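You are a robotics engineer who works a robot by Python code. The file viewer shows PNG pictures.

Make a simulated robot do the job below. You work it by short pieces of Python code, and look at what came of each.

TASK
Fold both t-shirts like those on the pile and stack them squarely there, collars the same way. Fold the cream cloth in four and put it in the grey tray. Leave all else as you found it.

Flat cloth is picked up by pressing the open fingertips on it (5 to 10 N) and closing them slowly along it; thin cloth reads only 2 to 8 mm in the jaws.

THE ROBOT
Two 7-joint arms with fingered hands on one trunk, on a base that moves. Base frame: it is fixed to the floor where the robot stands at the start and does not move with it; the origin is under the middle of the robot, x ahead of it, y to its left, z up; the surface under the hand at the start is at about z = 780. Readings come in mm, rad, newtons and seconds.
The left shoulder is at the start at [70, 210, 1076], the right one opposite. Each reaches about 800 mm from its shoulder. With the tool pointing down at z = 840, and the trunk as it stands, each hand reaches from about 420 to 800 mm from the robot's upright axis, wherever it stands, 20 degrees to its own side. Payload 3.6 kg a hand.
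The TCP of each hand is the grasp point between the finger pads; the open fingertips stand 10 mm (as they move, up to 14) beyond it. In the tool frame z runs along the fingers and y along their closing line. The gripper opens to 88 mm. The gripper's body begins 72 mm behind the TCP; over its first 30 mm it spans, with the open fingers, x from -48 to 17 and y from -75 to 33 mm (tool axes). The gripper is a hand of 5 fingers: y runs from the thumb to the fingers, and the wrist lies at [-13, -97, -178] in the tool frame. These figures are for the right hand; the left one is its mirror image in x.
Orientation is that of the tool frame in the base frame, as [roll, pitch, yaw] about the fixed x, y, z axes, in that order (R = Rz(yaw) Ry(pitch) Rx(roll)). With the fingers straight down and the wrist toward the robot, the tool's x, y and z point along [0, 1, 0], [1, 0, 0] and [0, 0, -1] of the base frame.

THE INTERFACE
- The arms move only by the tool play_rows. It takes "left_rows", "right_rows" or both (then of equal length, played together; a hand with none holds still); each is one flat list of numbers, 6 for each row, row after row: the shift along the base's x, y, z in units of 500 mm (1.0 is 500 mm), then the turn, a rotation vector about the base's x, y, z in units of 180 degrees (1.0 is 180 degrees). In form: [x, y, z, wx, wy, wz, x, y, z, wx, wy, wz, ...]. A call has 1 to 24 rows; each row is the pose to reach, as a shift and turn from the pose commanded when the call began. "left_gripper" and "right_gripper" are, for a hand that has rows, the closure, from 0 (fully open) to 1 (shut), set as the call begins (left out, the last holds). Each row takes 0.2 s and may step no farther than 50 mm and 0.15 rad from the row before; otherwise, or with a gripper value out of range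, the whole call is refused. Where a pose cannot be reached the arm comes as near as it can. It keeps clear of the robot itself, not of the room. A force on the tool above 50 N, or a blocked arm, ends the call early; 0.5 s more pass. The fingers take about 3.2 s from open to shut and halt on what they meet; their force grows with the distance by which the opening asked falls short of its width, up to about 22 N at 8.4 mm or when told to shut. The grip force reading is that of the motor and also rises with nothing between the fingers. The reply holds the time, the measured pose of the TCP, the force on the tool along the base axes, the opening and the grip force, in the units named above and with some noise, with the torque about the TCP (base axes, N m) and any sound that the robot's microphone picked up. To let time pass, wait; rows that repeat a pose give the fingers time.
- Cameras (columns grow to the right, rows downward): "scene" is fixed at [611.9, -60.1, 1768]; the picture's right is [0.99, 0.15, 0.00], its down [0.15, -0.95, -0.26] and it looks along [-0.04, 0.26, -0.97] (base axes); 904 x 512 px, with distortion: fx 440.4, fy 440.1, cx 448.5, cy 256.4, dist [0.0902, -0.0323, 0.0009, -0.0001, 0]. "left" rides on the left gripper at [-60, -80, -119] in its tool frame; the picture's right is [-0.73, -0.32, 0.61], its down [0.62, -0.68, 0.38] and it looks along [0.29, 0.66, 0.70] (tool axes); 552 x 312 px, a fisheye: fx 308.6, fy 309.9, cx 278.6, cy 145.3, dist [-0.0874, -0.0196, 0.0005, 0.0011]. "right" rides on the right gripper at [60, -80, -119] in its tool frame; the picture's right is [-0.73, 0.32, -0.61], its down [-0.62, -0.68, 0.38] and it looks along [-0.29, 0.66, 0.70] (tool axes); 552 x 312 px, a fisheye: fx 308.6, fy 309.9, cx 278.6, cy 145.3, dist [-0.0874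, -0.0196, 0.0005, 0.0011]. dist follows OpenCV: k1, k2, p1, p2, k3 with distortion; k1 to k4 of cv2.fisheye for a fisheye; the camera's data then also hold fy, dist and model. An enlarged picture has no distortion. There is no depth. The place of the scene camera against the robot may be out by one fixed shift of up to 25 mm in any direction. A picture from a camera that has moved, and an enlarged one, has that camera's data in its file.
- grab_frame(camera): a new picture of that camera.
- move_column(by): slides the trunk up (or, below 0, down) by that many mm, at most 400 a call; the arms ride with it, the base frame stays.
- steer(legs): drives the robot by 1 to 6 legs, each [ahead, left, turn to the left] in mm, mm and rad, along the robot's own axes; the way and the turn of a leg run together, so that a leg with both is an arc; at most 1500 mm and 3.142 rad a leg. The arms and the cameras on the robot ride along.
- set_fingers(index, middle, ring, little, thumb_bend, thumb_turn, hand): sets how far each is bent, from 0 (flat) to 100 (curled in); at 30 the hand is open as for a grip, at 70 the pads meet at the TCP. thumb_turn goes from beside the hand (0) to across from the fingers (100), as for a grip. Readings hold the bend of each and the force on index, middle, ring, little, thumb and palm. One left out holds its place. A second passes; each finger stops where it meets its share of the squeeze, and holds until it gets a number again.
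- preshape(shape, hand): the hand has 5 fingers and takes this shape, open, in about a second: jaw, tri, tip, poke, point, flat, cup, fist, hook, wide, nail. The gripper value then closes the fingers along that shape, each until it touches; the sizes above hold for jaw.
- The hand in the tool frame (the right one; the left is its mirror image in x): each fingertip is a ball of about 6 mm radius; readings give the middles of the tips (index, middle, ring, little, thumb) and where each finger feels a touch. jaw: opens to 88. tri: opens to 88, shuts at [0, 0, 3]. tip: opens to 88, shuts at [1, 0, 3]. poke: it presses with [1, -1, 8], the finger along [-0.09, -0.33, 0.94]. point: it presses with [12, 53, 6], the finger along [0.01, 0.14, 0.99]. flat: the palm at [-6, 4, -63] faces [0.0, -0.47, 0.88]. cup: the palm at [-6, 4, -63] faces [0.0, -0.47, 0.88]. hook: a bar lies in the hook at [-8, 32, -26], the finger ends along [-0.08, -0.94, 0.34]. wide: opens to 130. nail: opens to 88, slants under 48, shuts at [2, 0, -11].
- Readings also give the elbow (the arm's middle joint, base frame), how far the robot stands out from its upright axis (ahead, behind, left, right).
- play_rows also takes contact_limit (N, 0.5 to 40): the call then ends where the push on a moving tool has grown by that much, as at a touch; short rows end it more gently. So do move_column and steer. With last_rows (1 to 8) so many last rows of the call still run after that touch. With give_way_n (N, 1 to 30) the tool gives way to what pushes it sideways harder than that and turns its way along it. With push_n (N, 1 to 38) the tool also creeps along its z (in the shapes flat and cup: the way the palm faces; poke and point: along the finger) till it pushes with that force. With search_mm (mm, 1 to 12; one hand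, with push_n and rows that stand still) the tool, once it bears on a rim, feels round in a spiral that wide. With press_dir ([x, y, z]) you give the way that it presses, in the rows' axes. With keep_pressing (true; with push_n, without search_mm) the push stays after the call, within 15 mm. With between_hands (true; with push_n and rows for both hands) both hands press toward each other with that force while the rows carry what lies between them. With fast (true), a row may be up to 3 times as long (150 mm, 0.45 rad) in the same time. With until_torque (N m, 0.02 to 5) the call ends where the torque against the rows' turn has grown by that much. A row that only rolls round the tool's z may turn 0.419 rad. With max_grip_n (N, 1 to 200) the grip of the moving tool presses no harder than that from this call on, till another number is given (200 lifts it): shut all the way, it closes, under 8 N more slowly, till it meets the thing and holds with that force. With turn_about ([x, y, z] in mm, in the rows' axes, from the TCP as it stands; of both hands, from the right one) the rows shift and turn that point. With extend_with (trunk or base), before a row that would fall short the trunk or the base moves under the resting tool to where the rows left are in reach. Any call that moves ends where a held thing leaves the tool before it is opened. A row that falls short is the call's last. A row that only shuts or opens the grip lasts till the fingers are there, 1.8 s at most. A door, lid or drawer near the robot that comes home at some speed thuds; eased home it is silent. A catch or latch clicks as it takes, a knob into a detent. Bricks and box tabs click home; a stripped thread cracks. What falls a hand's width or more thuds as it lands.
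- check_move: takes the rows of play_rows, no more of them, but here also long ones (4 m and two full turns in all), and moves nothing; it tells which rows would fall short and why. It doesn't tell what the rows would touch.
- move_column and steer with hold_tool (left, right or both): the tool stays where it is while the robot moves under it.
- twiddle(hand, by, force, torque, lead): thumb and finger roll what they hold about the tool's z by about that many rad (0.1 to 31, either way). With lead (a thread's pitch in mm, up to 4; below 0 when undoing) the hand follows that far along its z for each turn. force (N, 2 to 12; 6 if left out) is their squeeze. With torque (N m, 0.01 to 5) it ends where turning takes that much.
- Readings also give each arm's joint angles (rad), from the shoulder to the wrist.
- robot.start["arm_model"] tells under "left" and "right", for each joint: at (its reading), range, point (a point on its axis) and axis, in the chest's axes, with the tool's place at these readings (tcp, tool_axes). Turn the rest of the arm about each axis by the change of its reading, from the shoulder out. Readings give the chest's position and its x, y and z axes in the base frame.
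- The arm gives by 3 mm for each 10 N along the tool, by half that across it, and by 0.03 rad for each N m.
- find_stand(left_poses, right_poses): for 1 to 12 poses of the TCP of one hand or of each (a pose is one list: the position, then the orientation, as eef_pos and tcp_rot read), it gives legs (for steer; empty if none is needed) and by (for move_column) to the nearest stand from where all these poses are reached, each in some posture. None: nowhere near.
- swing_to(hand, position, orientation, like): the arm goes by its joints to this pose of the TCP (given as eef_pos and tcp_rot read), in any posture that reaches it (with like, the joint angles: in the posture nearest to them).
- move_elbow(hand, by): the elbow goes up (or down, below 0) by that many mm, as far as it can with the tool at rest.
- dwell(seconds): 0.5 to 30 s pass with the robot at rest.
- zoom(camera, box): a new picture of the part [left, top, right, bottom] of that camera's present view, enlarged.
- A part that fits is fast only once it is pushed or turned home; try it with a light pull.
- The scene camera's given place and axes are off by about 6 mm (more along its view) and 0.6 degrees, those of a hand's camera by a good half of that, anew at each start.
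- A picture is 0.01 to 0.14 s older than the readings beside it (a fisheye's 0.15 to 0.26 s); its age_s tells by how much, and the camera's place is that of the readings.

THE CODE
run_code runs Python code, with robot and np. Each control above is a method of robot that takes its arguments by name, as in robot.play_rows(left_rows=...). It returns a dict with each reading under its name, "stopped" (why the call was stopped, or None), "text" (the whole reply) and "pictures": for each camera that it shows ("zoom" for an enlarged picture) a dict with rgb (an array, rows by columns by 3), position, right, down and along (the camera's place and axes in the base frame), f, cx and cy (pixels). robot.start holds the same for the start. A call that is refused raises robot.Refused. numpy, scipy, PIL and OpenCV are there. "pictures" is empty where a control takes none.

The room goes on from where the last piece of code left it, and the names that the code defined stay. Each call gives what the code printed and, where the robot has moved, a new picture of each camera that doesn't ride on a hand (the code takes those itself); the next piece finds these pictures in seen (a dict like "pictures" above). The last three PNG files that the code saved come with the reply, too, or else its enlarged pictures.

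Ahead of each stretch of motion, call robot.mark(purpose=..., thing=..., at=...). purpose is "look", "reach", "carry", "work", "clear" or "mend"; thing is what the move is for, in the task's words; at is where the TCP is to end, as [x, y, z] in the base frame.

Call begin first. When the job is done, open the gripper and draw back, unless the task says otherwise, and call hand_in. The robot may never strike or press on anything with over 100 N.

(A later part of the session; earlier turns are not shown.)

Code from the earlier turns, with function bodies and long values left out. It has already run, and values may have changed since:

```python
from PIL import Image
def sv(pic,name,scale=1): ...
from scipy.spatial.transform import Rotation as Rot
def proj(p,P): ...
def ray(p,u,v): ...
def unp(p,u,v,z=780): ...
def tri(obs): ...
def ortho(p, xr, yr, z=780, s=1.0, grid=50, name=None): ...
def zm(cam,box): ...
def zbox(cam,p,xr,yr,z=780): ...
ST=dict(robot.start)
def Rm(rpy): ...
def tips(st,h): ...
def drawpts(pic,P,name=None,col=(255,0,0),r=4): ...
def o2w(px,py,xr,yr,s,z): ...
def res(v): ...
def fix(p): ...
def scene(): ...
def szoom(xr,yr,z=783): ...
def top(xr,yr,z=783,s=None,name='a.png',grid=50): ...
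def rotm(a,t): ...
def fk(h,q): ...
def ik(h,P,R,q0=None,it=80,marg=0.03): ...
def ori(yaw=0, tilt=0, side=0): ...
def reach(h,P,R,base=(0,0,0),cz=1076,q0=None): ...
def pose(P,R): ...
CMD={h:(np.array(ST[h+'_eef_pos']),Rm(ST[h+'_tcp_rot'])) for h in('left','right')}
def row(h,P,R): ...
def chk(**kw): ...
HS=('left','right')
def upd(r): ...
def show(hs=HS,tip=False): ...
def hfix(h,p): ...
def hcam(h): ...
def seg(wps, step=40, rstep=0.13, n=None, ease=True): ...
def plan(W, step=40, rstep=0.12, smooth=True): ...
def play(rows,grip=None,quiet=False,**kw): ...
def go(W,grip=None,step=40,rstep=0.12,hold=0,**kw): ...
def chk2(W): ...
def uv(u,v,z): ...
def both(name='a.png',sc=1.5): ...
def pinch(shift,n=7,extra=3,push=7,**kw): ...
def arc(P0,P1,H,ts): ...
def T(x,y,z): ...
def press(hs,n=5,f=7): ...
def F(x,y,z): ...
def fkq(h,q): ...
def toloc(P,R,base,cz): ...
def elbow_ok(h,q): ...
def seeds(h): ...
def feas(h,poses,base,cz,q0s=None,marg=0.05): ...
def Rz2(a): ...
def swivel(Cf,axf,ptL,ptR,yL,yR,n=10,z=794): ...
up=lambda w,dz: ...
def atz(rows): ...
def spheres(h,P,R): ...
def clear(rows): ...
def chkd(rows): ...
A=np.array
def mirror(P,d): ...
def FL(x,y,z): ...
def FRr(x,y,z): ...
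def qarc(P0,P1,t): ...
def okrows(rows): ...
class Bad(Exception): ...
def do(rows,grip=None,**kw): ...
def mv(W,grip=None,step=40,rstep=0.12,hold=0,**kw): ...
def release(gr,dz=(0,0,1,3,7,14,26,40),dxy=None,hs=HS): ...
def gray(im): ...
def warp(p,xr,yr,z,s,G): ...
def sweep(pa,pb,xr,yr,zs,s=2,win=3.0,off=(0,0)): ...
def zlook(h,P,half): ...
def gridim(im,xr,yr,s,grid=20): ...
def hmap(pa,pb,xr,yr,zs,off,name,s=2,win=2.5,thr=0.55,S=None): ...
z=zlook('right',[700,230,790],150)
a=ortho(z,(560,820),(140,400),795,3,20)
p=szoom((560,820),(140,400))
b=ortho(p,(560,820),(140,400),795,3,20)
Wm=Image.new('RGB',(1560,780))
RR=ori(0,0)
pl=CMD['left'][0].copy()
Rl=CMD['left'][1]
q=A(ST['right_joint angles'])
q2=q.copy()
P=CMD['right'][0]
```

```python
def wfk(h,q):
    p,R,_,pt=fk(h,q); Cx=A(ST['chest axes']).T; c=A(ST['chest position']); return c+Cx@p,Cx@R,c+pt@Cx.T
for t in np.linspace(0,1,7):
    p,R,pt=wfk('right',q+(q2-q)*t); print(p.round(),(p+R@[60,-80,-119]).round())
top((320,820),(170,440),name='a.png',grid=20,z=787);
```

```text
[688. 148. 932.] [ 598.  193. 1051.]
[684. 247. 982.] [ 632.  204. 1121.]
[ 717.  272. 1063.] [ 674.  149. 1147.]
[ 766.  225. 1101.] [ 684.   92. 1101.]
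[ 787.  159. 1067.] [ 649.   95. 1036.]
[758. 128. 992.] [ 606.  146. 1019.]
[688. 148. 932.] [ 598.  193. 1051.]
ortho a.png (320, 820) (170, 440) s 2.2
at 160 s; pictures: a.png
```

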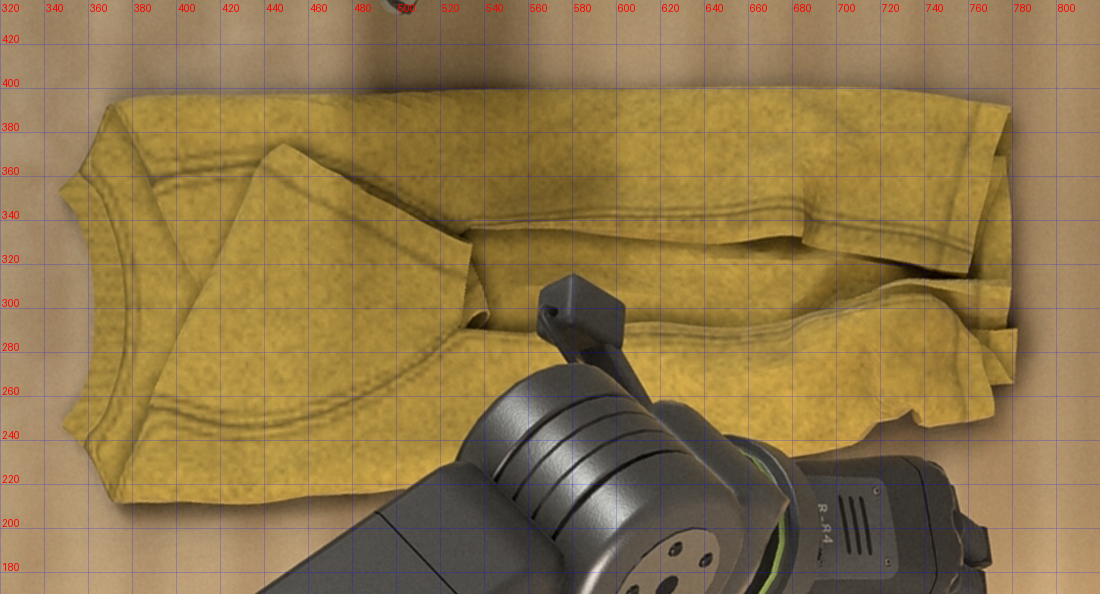

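```python
robot.mark(purpose='mend',thing='yellow t-shirt',at=[752,262,796])
RL,RR=ori(-17,0),ori(19,0)
Pq=A([720,190,905.]); qq,e1,e2=reach('right',Pq,ori(15),base=(24.4,331,0),q0=q2)
r=upd(robot.swing_to(hand='right',position=Pq.tolist(),orientation=Rot.from_matrix(ori(15)).as_euler('xyz').tolist(),like=qq.tolist())); show()
W={'left':[(A([640,410,870.]),ori(-20)),(A([750,378,830.]),RL),(A([755,376,797.]),RL)],'right':[(A([735,215,875.]),RR),(A([748,258,835.]),RR),(A([750,262,799.]),RR)]}
mv(W,grip={'left':0.74,'right':0.74},step=35); press(HS,5,5); show(tip=True)
pl,pr=CMD['left'][0].copy(),CMD['right'][0].copy(); n=6
play({'left':[(pl+A([2,3,0])*(i+1)/n,ori(-17+6*(i+1)/n)) for i in range(n)],'right':[(pr+A([12,-30,0])*(i+1)/n,ori(19-8*(i+1)/n)) for i in range(n)]},push_n=4,quiet=True)
show(tip=True); both('a.png',1.8); top((320,840),(170,440),name='b.png',grid=20,z=787);
```

```text
t 164.0 stop None base [24.4, 330.9, 0.001] chest z 1078.0
  left [489.6, 415.1, 870.7] [-3.138, -0.004, 1.136] F [-0.6, -0.6, 0.9] gap 34.5 gf 0.1 ff [0.0, 0.0, 0.1, 0.1, 0.0, 0.0] q [1.87, 0.77, -2.0, 2.21, 0.97, -0.97, 1.25] el [325.0, 735.0, 1137.0]
  right [719.9, 189.9, 904.7] [-3.14, 0.0, 1.831] F [0.1, -0.4, -0.2] gap 34.8 gf 0.0 ff [0.1, 0.0, 0.1, 0.1, 0.0, 0.0] q [1.76, 0.46, -1.91, 1.13, 1.54, -0.82, 0.49] el [374.0, 9.0, 1122.0]
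t 167.7 stop None base [24.4, 330.9, 0.001] chest z 1078.5
  left [757.0, 375.9, 793.3] [3.138, -0.003, 1.272] F [-0.2, -0.7, 1.6] gap 22.1 gf 0.0 ff [0.1, 0.0, 0.0, 0.0, 0.0, 0.0] q [1.44, 0.02, -1.81, 0.48, 1.57, -0.71, 0.25] el [396.0, 518.0, 1033.0]
    tips [[773.1, 364.7, 789.8], [776.1, 379.1, 789.7], [780.1, 392.0, 792.3], [786.9, 403.8, 803.8], [739.9, 380.4, 790.4]]
  right [751.0, 262.0, 795.4] [-3.14, -0.002, 1.899] F [-0.2, -1.0, 1.6] gap 21.6 gf 0.0 ff [0.0, 0.0, 0.0, 0.0, 0.0, 0.0] q [1.47, 0.12, -1.83, 0.62, 1.58, -0.7, 0.25] el [396.0, 110.0, 1040.0]
    tips [[766.0, 272.5, 791.9], [770.1, 258.5, 792.2], [774.7, 245.7, 795.4], [781.1, 234.7, 804.7], [733.6, 255.9, 792.2]]
t 169.5 stop None base [24.4, 330.9, 0.001] chest z 1078.5
  left [759.2, 378.4, 792.4] [-3.14, 0.009, 1.375] F [-1.3, -1.8, 2.4] gap 25.0 gf 0.1 ff [0.1, 0.0, 0.0, 0.1, 0.0, 0.0] q [1.44, -0.01, -1.83, 0.44, 1.53, -0.73, 0.38] el [395.0, 509.0, 1032.0]
    tips [[774.4, 369.9, 789.5], [777.8, 383.5, 788.6], [780.5, 396.8, 791.1], [786.2, 409.3, 802.3], [740.3, 381.8, 791.1]]
  right [762.5, 232.4, 793.5] [3.142, 0.0, 1.772] F [-0.3, -0.3, 1.7] gap 19.5 gf 1.4 ff [0.0, 0.1, 0.0, 0.1, 0.0, 0.1] q [1.46, 0.12, -1.83, 0.55, 1.54, -0.71, 0.33] el [395.0, 111.0, 1037.0]
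    tips [[774.3, 240.1, 791.2], [778.0, 226.2, 790.7], [777.8, 212.9, 793.8], [782.5, 199.1, 803.8], [749.6, 229.7, 791.9]]
ortho b.png (320, 840) (170, 440) s 2.115
at 170 s; pictures: scene, a.png, b.png
```

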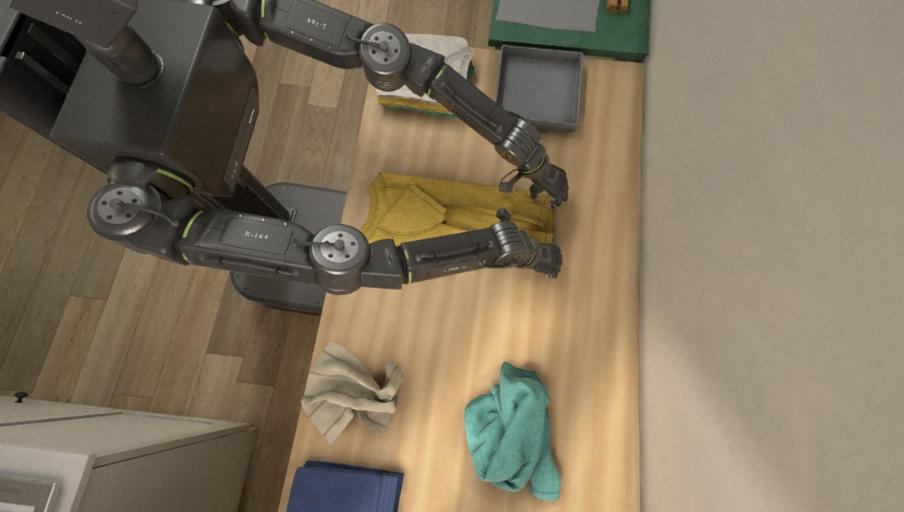

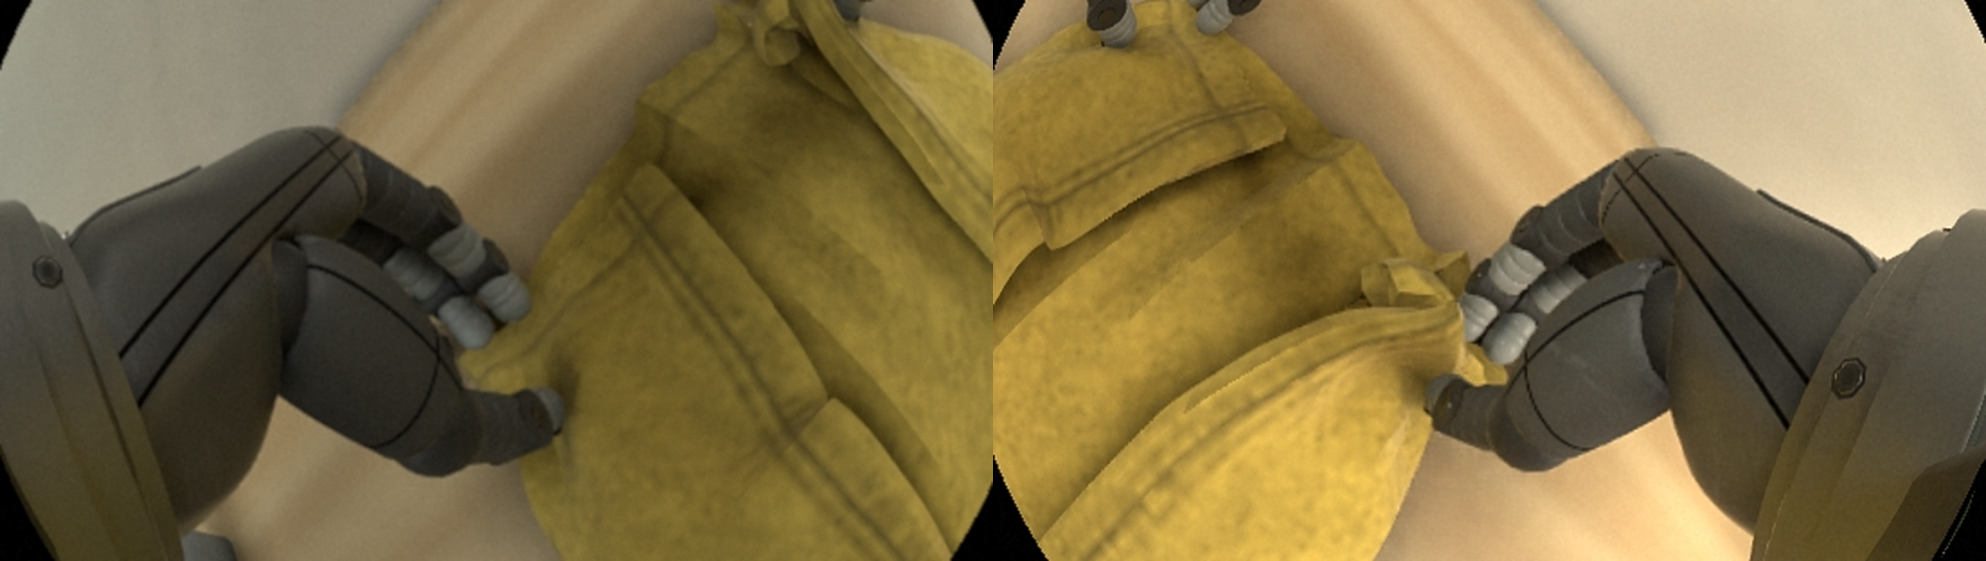

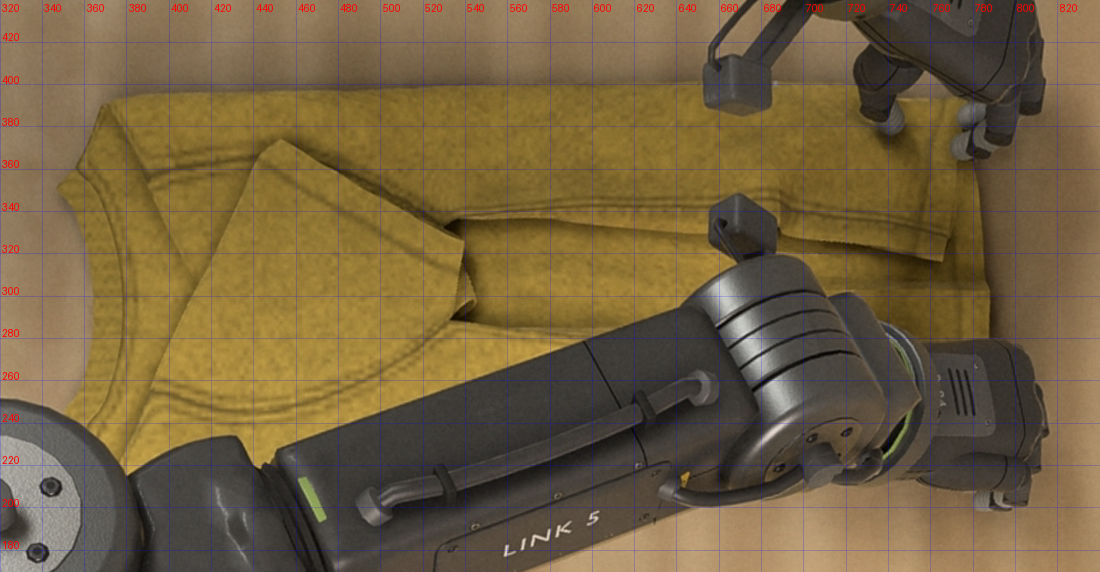

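```python
robot.mark(purpose='work',thing='yellow t-shirt',at=[412,374,806])
press(HS,3,8); show()
pinch({'left':-10*CMD['left'][1][:,1]*[1,1,0],'right':-6*CMD['right'][1][:,1]*[1,1,0]},n=3,extra=3,push=8); show(); both('a.png')
RL,RR=CMD['left'][1],CMD['right'][1]
def roof(P0,P1,H,flat=30):
    P0=A(P0,float);P1=A(P1,float); d=P1-P0; L=np.linalg.norm(d[:2]); out=[]
    for s,z in[(2,P0[2]+10),(0.5*(L-flat)/2,P0[2]+0.55*H),((L-flat)/2,P0[2]+H),((L+flat)/2,P0[2]+H),(L-0.5*(L-flat)/2,P1[2]+0.5*(P0[2]+H-P1[2])),(L,P1[2])]:
        out.append(np.r_[P0[:2]+d[:2]*s/L,z])
    return out
W={'left':[(p,RL) for p in roof(CMD['left'][0],[412,374,806],135,50)],'right':[(p,RR) for p in roof(CMD['right'][0],[409,228,806],135,50)]}
rows=plan(W,step=25); print(len(rows['left']),okrows(rows))
do({h:v[:8] for h,v in rows.items()}); show(); both('b.png')
```

```text
t 170.5 stop None base [24.5, 330.9, 0.001] chest z 1078.7
  left [759.3, 378.5, 791.4] [-3.142, 0.009, 1.377] F [0.1, -1.1, 5.4] gap 18.9 gf 0.6 ff [0.0, 0.0, 0.0, 0.1, 0.0, 0.1] q [1.44, -0.02, -1.82, 0.41, 1.54, -0.72, 0.35] el [394.0, 505.0, 1030.0]
  right [762.9, 232.4, 793.1] [3.138, 0.0, 1.771] F [-0.3, 0.2, 6.7] gap 17.2 gf 0.2 ff [0.1, 0.1, 0.0, 0.1, 0.0, 0.0] q [1.45, 0.11, -1.82, 0.52, 1.55, -0.7, 0.31] el [395.0, 115.0, 1035.0]
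t 172.3 stop None base [24.4, 330.9, 0.001] chest z 1078.6
  left [748.8, 381.5, 791.0] [3.14, 0.004, 1.377] F [0.1, -1.8, 9.3] gap 1.0 gf 21.7 ff [0.0, 0.0, 0.1, 0.0, 0.0, 0.1] q [1.47, 0.07, -1.88, 0.62, 1.46, -0.71, 0.53] el [397.0, 534.0, 1040.0]
  right [756.1, 231.4, 793.1] [3.136, 0.0, 1.771] F [1.0, -0.8, 8.7] gap 4.5 gf 22.3 ff [0.0, 0.0, 0.0, 0.1, 0.1, 0.1] q [1.47, 0.16, -1.85, 0.64, 1.51, -0.7, 0.4] el [395.0, 99.0, 1040.0]
18 True
t 177.9 stop None base [24.4, 330.9, 0.001] chest z 1076.5
  left [609.0, 377.8, 920.1] [-3.14, 0.002, 1.377] F [0.0, -0.9, 0.0] gap 0.0 gf 22.0 ff [0.1, 0.1, 0.0, 0.1, 0.0, 0.0] q [1.91, 0.47, -1.95, 1.68, 1.24, -1.0, 1.19] el [366.0, 655.0, 1162.0]
  right [611.9, 229.0, 923.6] [3.14, 0.002, 1.771] F [0.5, -0.3, 0.3] gap 4.2 gf 22.0 ff [0.0, 0.1, 0.0, 0.0, 0.0, 0.1] q [1.92, 0.61, -1.95, 1.73, 1.25, -0.97, 1.07] el [344.0, -34.0, 1157.0]
at 179 s; pictures: scene, a.png, b.png
```

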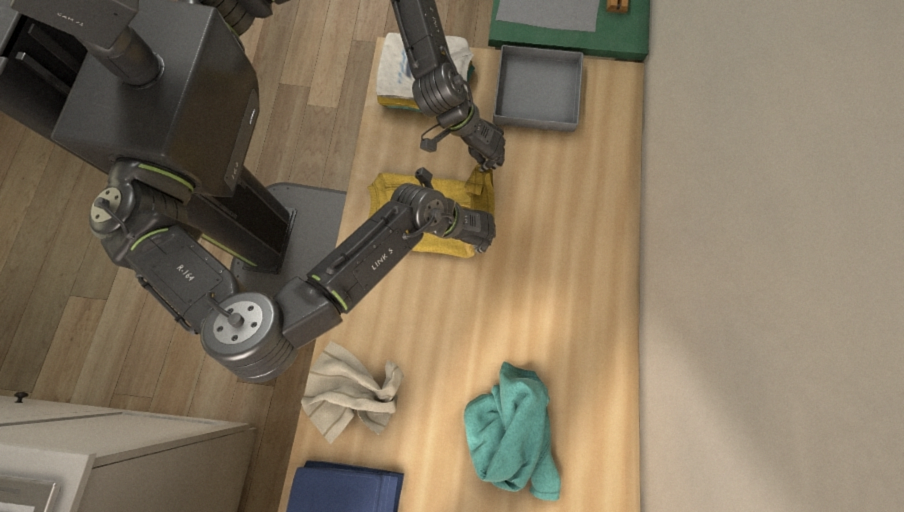

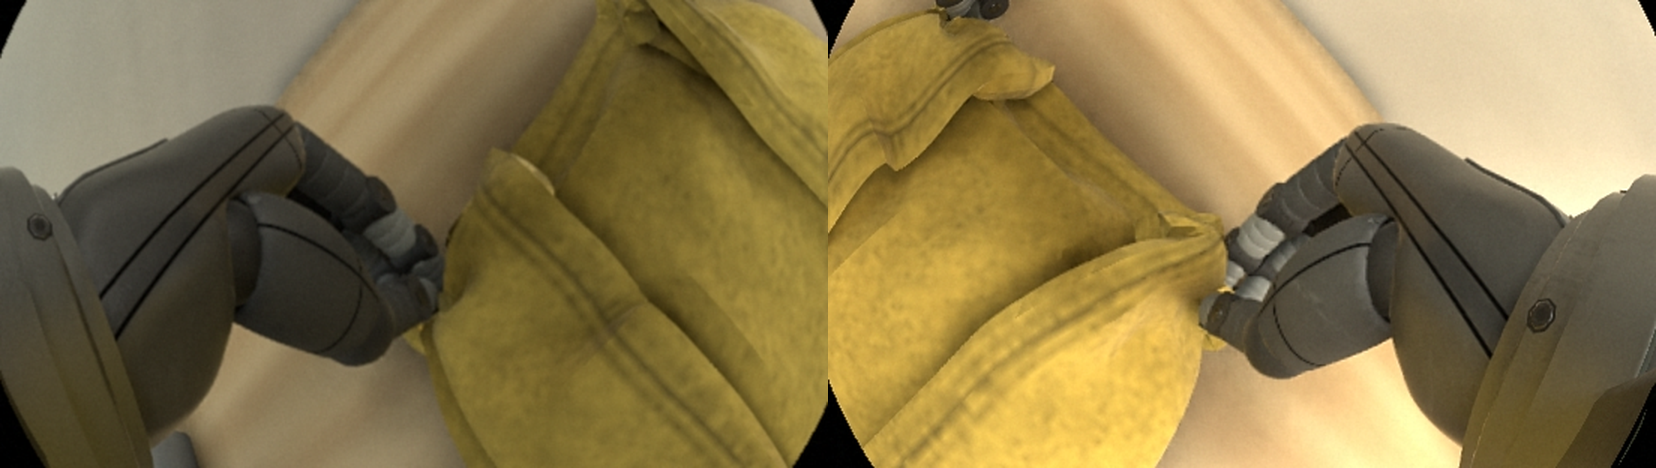

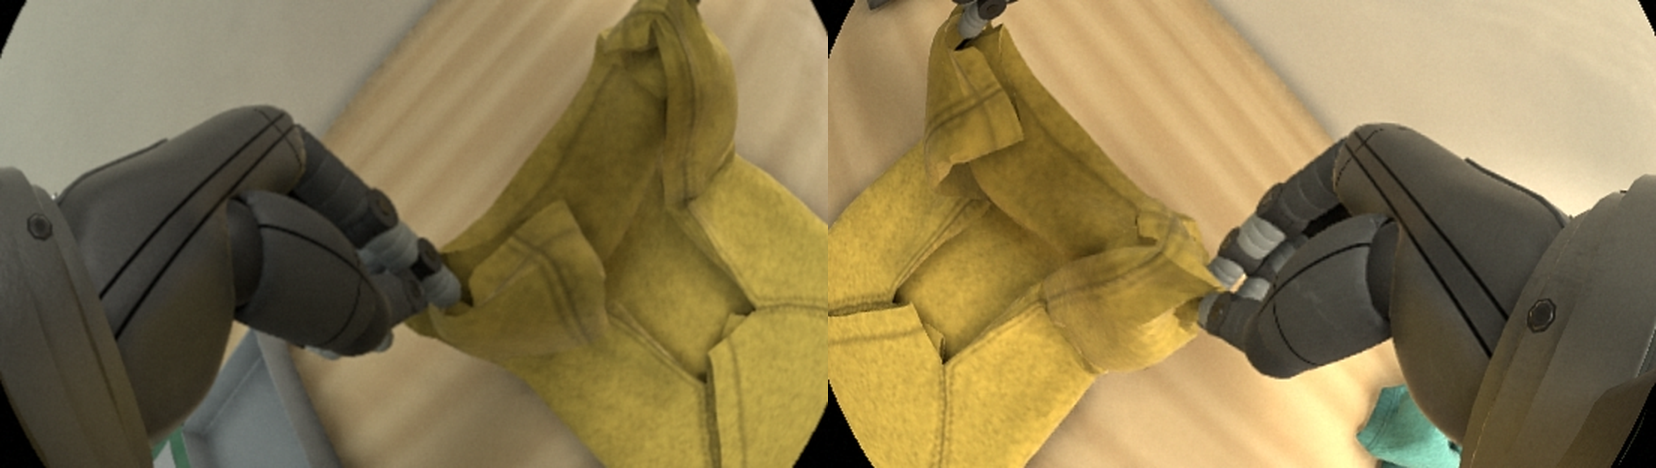

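```python
do({h:v[8:] for h,v in rows.items()}); show(); both('a.png',1.8); top((320,640),(170,440),name='b.png',grid=20,z=790);
```

```text
t 181.3 stop None base [24.4, 330.9, 0.001] chest z 1076.7
  left [410.9, 374.2, 807.4] [-3.14, 0.002, 1.377] F [-0.3, -1.0, 0.9] gap 0.0 gf 22.0 ff [0.0, 0.1, 0.1, 0.0, 0.1, 0.0] q [1.76, 0.48, -2.12, 2.38, 0.68, -1.3, 1.95] el [373.0, 662.0, 1116.0]
  right [408.5, 228.6, 806.5] [3.14, 0.0, 1.77] F [1.3, -0.6, 0.5] gap 4.2 gf 21.9 ff [0.1, 0.0, 0.0, 0.0, 0.1, 0.0] q [1.71, 0.76, -2.12, 2.47, 0.58, -1.26, 1.76] el [328.0, -73.0, 1095.0]
ortho b.png (320, 640) (170, 440) s 3.438
at 182 s; pictures: scene, a.png, b.png
```

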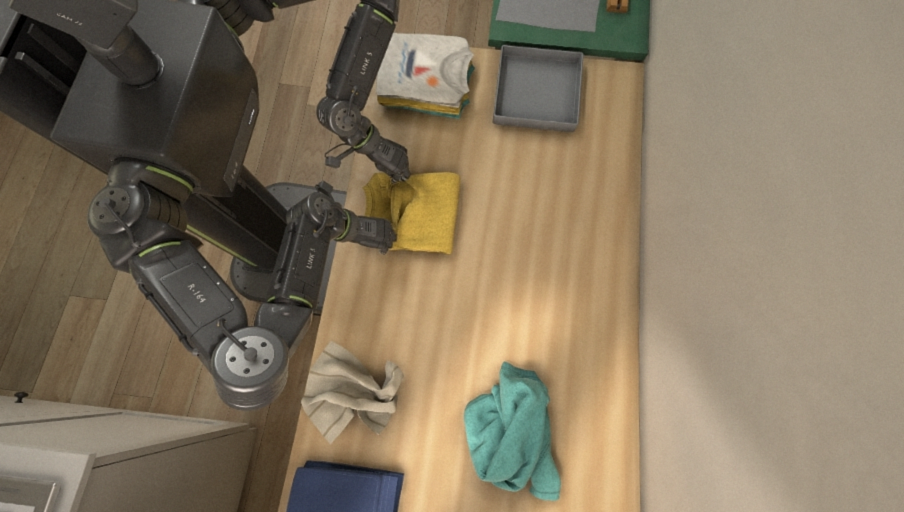

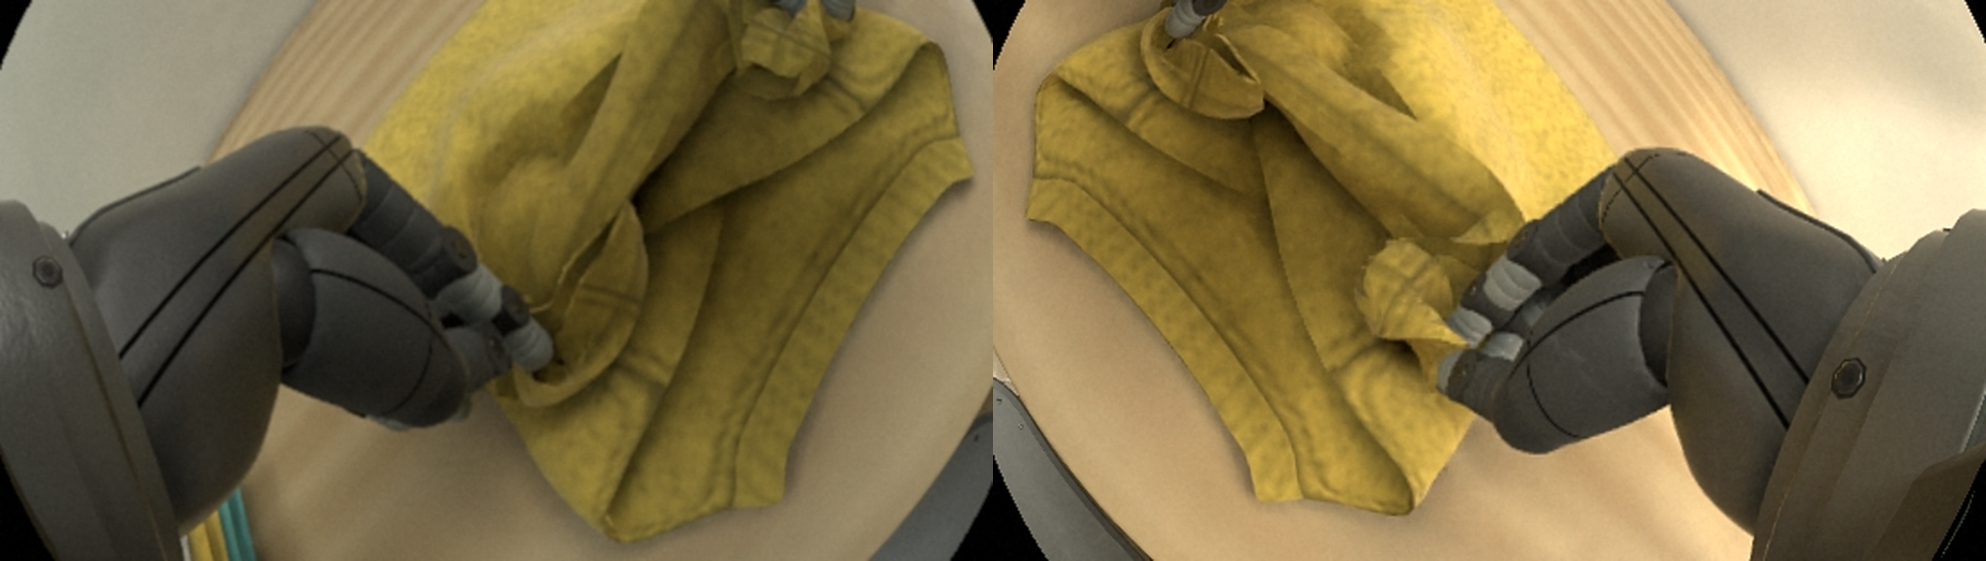

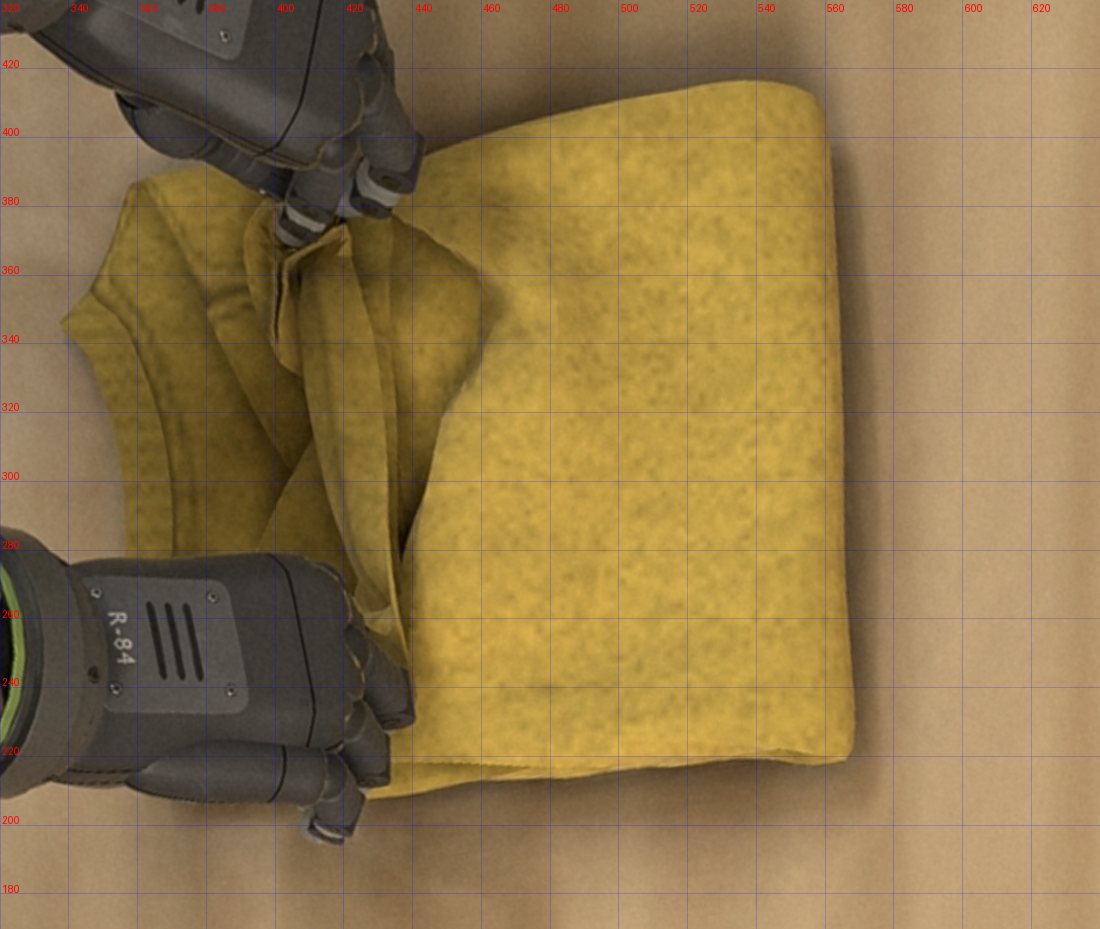

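```python
robot.mark(purpose='work',thing='yellow t-shirt',at=[388,372,808])
r=upd(robot.steer(legs=[[-85,-25,0]],hold_tool='both')); show()
RL,RR=CMD['left'][1],CMD['right'][1]
mv({'left':[(A([398,372,814.]),RL),(A([386,370,808.]),RL)],'right':[(A([398,227,814.]),RR),(A([387,225,808.]),RR)]},step=8)
robot.mark(purpose='clear',thing='yellow t-shirt',at=[372,372,850])
release(0.6,dz=(0,0,0,1,3,7,14,26,42),dxy={'left':(-14,0),'right':(-14,0)}); show(); both('a.png',1.8); top((300,620),(170,440),name='b.png',grid=20,z=790);
sv(zlook('left',[430,300,795],150),'c.png',1.6)
```

```text
t 184.2 stop None base [-64.1, 308.6, -0.007] chest z 1076.8
  left [412.4, 374.3, 807.2] [3.136, 0.005, 1.384] F [-1.1, -1.0, 0.7] gap 0.0 gf 22.0 ff [0.1, 0.0, 0.0, 0.0, 0.0, 0.0] q [1.79, 0.57, -2.14, 2.13, 0.75, -1.06, 1.71] el [276.0, 662.0, 1121.0]
  right [409.4, 228.6, 806.7] [3.133, 0.002, 1.772] F [0.7, -0.7, 1.0] gap 4.2 gf 21.9 ff [0.0, 0.0, 0.0, 0.0, 0.1, 0.1] q [1.72, 0.64, -2.06, 2.15, 0.72, -1.1, 1.62] el [267.0, -67.0, 1102.0]
t 189.8 stop None base [-64.1, 308.7, -0.007] chest z 1077.5
  left [372.4, 370.2, 849.7] [3.136, 0.005, 1.384] F [0.1, -0.6, 0.0] gap 35.0 gf 0.1 ff [0.1, 0.1, 0.1, 0.0, 0.0, 0.1] q [1.89, 0.6, -2.09, 2.31, 0.83, -1.17, 1.76] el [267.1, 668.0, 1148.0]
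  right [373.1, 224.9, 849.8] [3.133, 0.002, 1.772] F [0.1, -1.3, 0.0] gap 35.4 gf 0.1 ff [0.1, 0.1, 0.1, 0.0, 0.1, 0.0] q [1.81, 0.7, -2.02, 2.33, 0.81, -1.2, 1.65] el [254.0, -82.0, 1126.0]
ortho b.png (300, 620) (170, 440) s 3.438
at 190 s; pictures: scene, a.png, b.png, c.png
```

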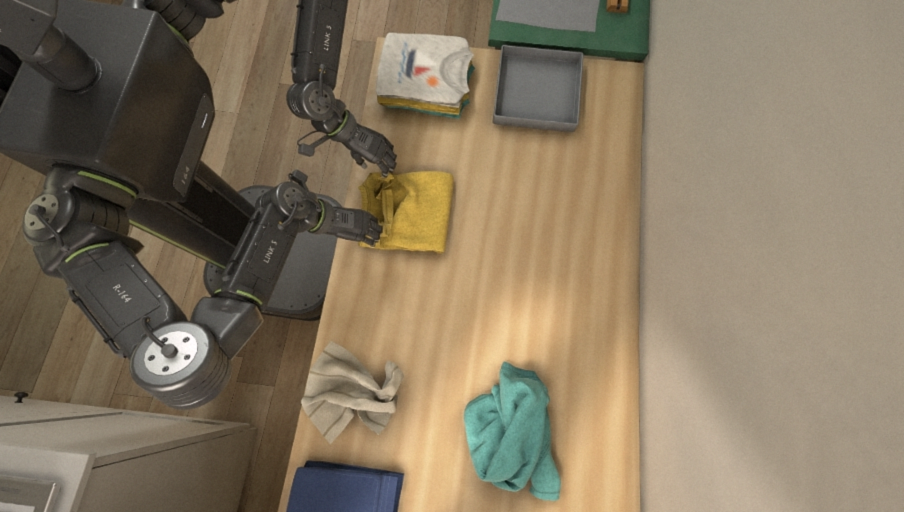

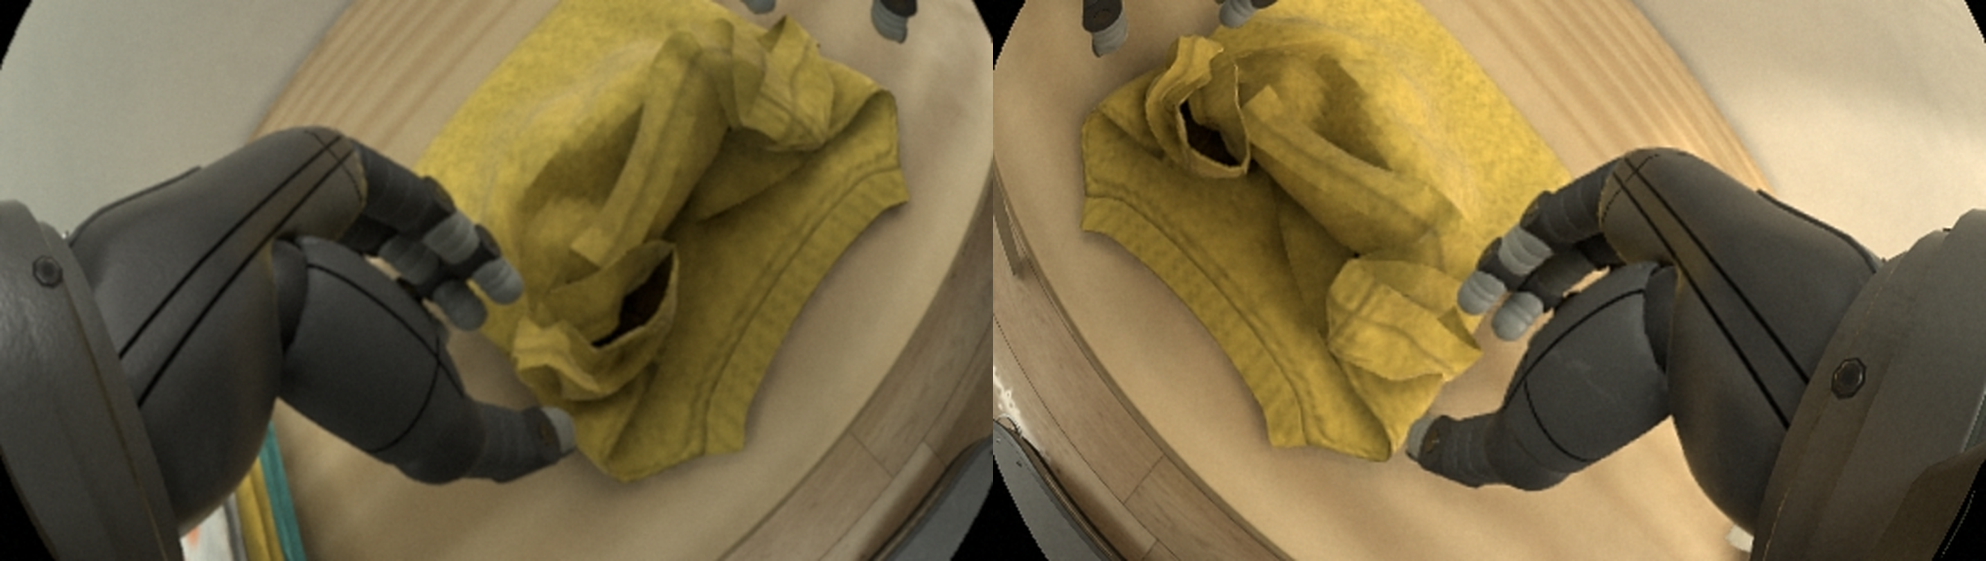

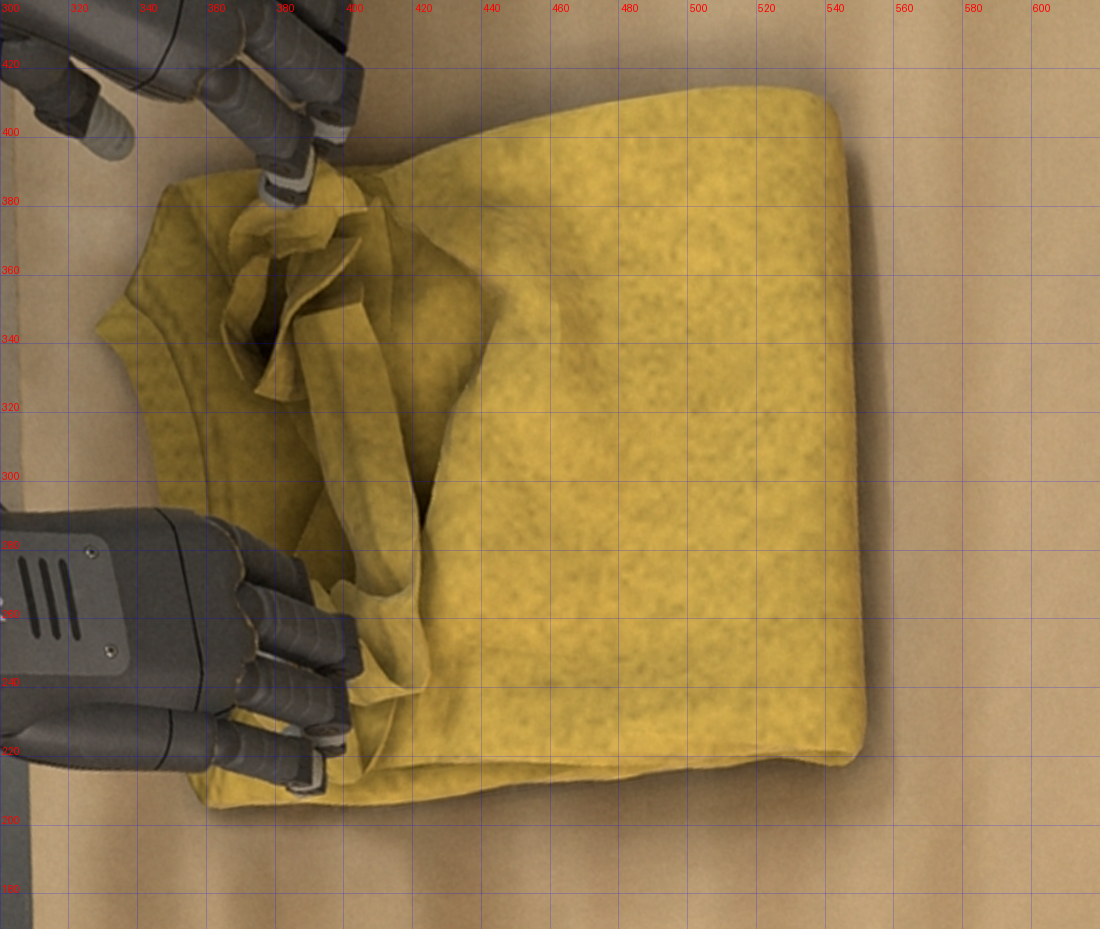

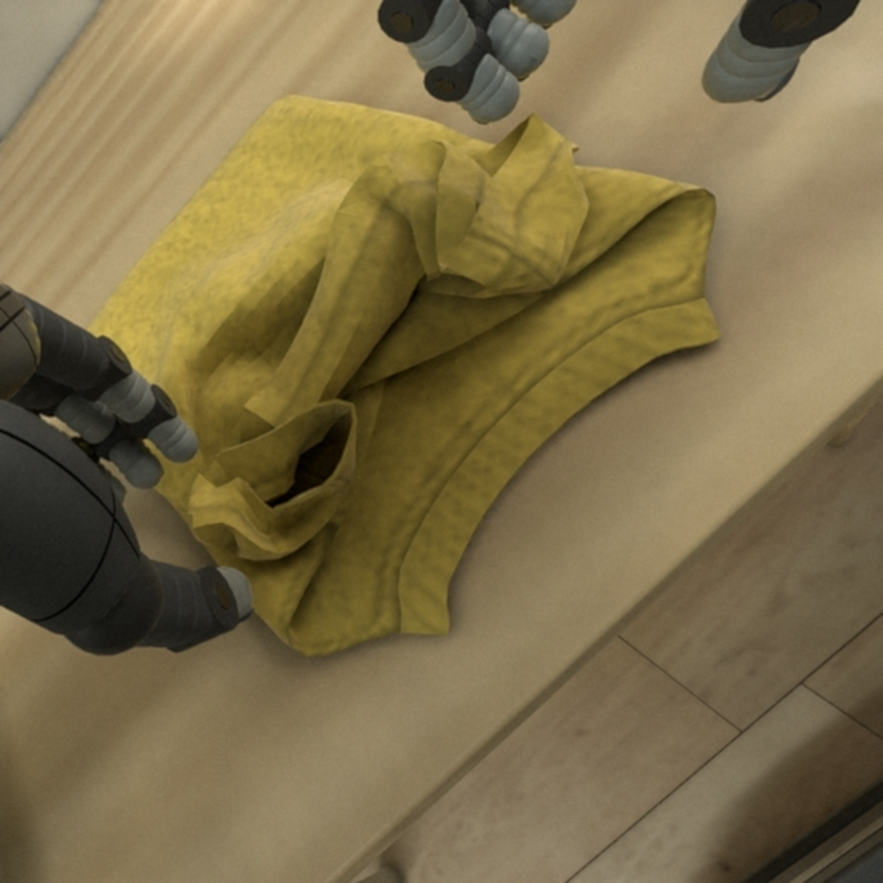

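```python
robot.mark(purpose='work',thing='yellow t-shirt',at=[512,345,797])
RL,RR=ori(-48,0),ori(22,-8)
def Fg(h,R,x,y,zb,half=40):
    # put the index/middle tips' middle at (x,y), ball bottom at zb
    return (A([x,y,zb+6.])-R@A([-2 if h=='right' else 2,half,3.]),R)
W={'left':[(A([450,385,868.]),ori(-30)),(A([510,346,845.]),RL),(A([511,345,799.]),RL)],
   'right':[(CMD['right'][0]+[10,0,10],ori(16,-4)),Fg('right',RR,440,280,850),Fg('right',RR,446,285,835)]}
mv(W,grip={'left':0.45,'right':0.22},step=25)
play({'left':[CMD['left']]*5},push_n=7,keep_pressing=True,quiet=True); show(); both('a.png',1.8); top((300,620),(170,440),name='b.png',grid=20,z=790);
```

```text
t 193.8 stop None base [-64.1, 308.7, -0.007] chest z 1076.4
  left [511.3, 344.8, 796.6] [-3.138, -0.003, 0.733] F [0.2, -0.7, 5.1] gap 48.5 gf 0.1 ff [0.0, 0.1, 0.1, 0.0, 0.1, 0.1] q [1.75, 0.45, -2.16, 1.56, 1.5, -0.44, 0.38] el [293.0, 628.0, 1112.0]
  right [409.2, 272.9, 849.7] [-3.002, 0.003, 1.95] F [-1.1, -0.3, -0.1] gap 68.4 gf 0.0 ff [0.0, 0.0, 0.0, 0.0, 0.0, 0.0] q [1.83, 0.52, -1.98, 2.02, 1.14, -1.03, 1.29] el [280.0, -33.0, 1137.0]
ortho b.png (300, 620) (170, 440) s 3.438
at 194 s; pictures: scene, a.png, b.png
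```

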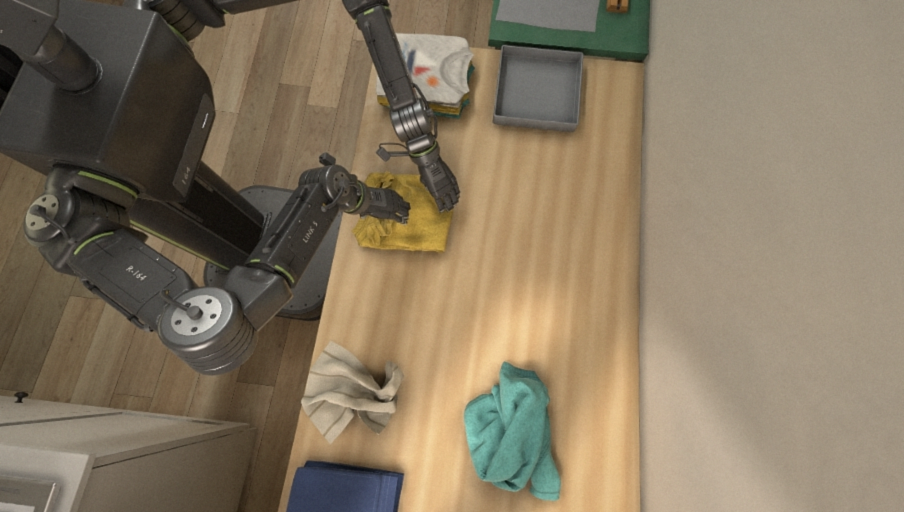

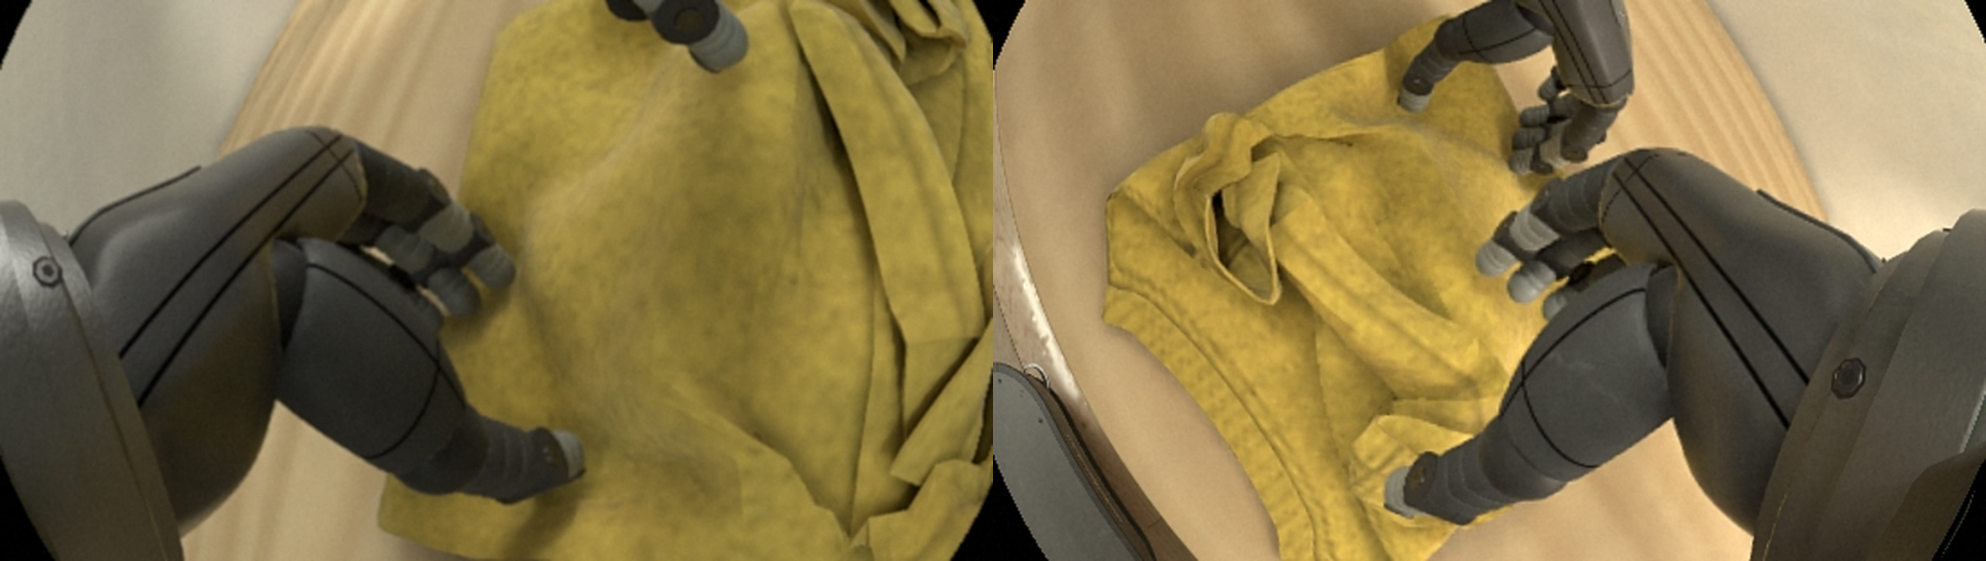

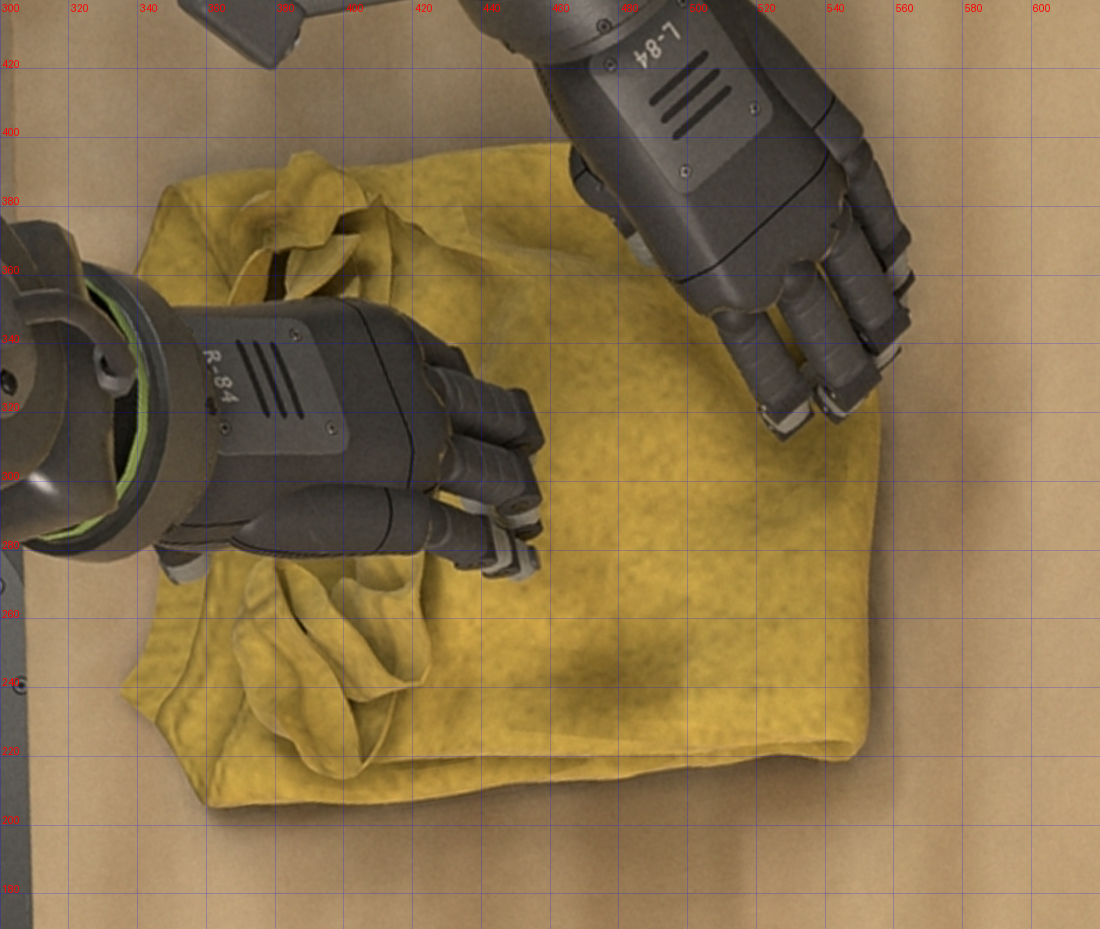

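```python
robot.mark(purpose='work',thing='yellow t-shirt',at=[310,225,812])
RR=ori(15,-15)
mv({'right':[Fg('right',RR,440,272,815),Fg('right',RR,438,270,796),Fg('right',RR,400,262,795),Fg('right',RR,368,250,794),Fg('right',RR,345,240,794),Fg('right',RR,338,236,825)]},step=14)
show(); both('a.png',1.8); top((300,620),(170,440),name='b.png',grid=20,z=790);
```

```text
t 198.0 stop None base [-64.1, 308.7, -0.007] chest z 1076.7
  left [511.2, 344.8, 795.9] [-3.138, -0.003, 0.733] F [0.1, 0.8, 8.0] gap 48.0 gf 0.0 ff [0.0, 0.0, 0.0, 0.0, 0.0, 0.0] q [1.75, 0.45, -2.16, 1.56, 1.5, -0.44, 0.37] el [293.0, 628.0, 1112.0]
  right [301.2, 227.4, 844.2] [-2.882, -0.007, 1.838] F [-0.4, -0.8, -0.6] gap 68.5 gf 0.1 ff [0.0, 0.1, 0.1, 0.1, 0.1, 0.0] q [1.87, 0.67, -2.01, 2.39, 1.13, -1.19, 1.56] el [255.0, -74.0, 1140.0]
ortho b.png (300, 620) (170, 440) s 3.438
at 198 s; pictures: scene, a.png, b.png
```

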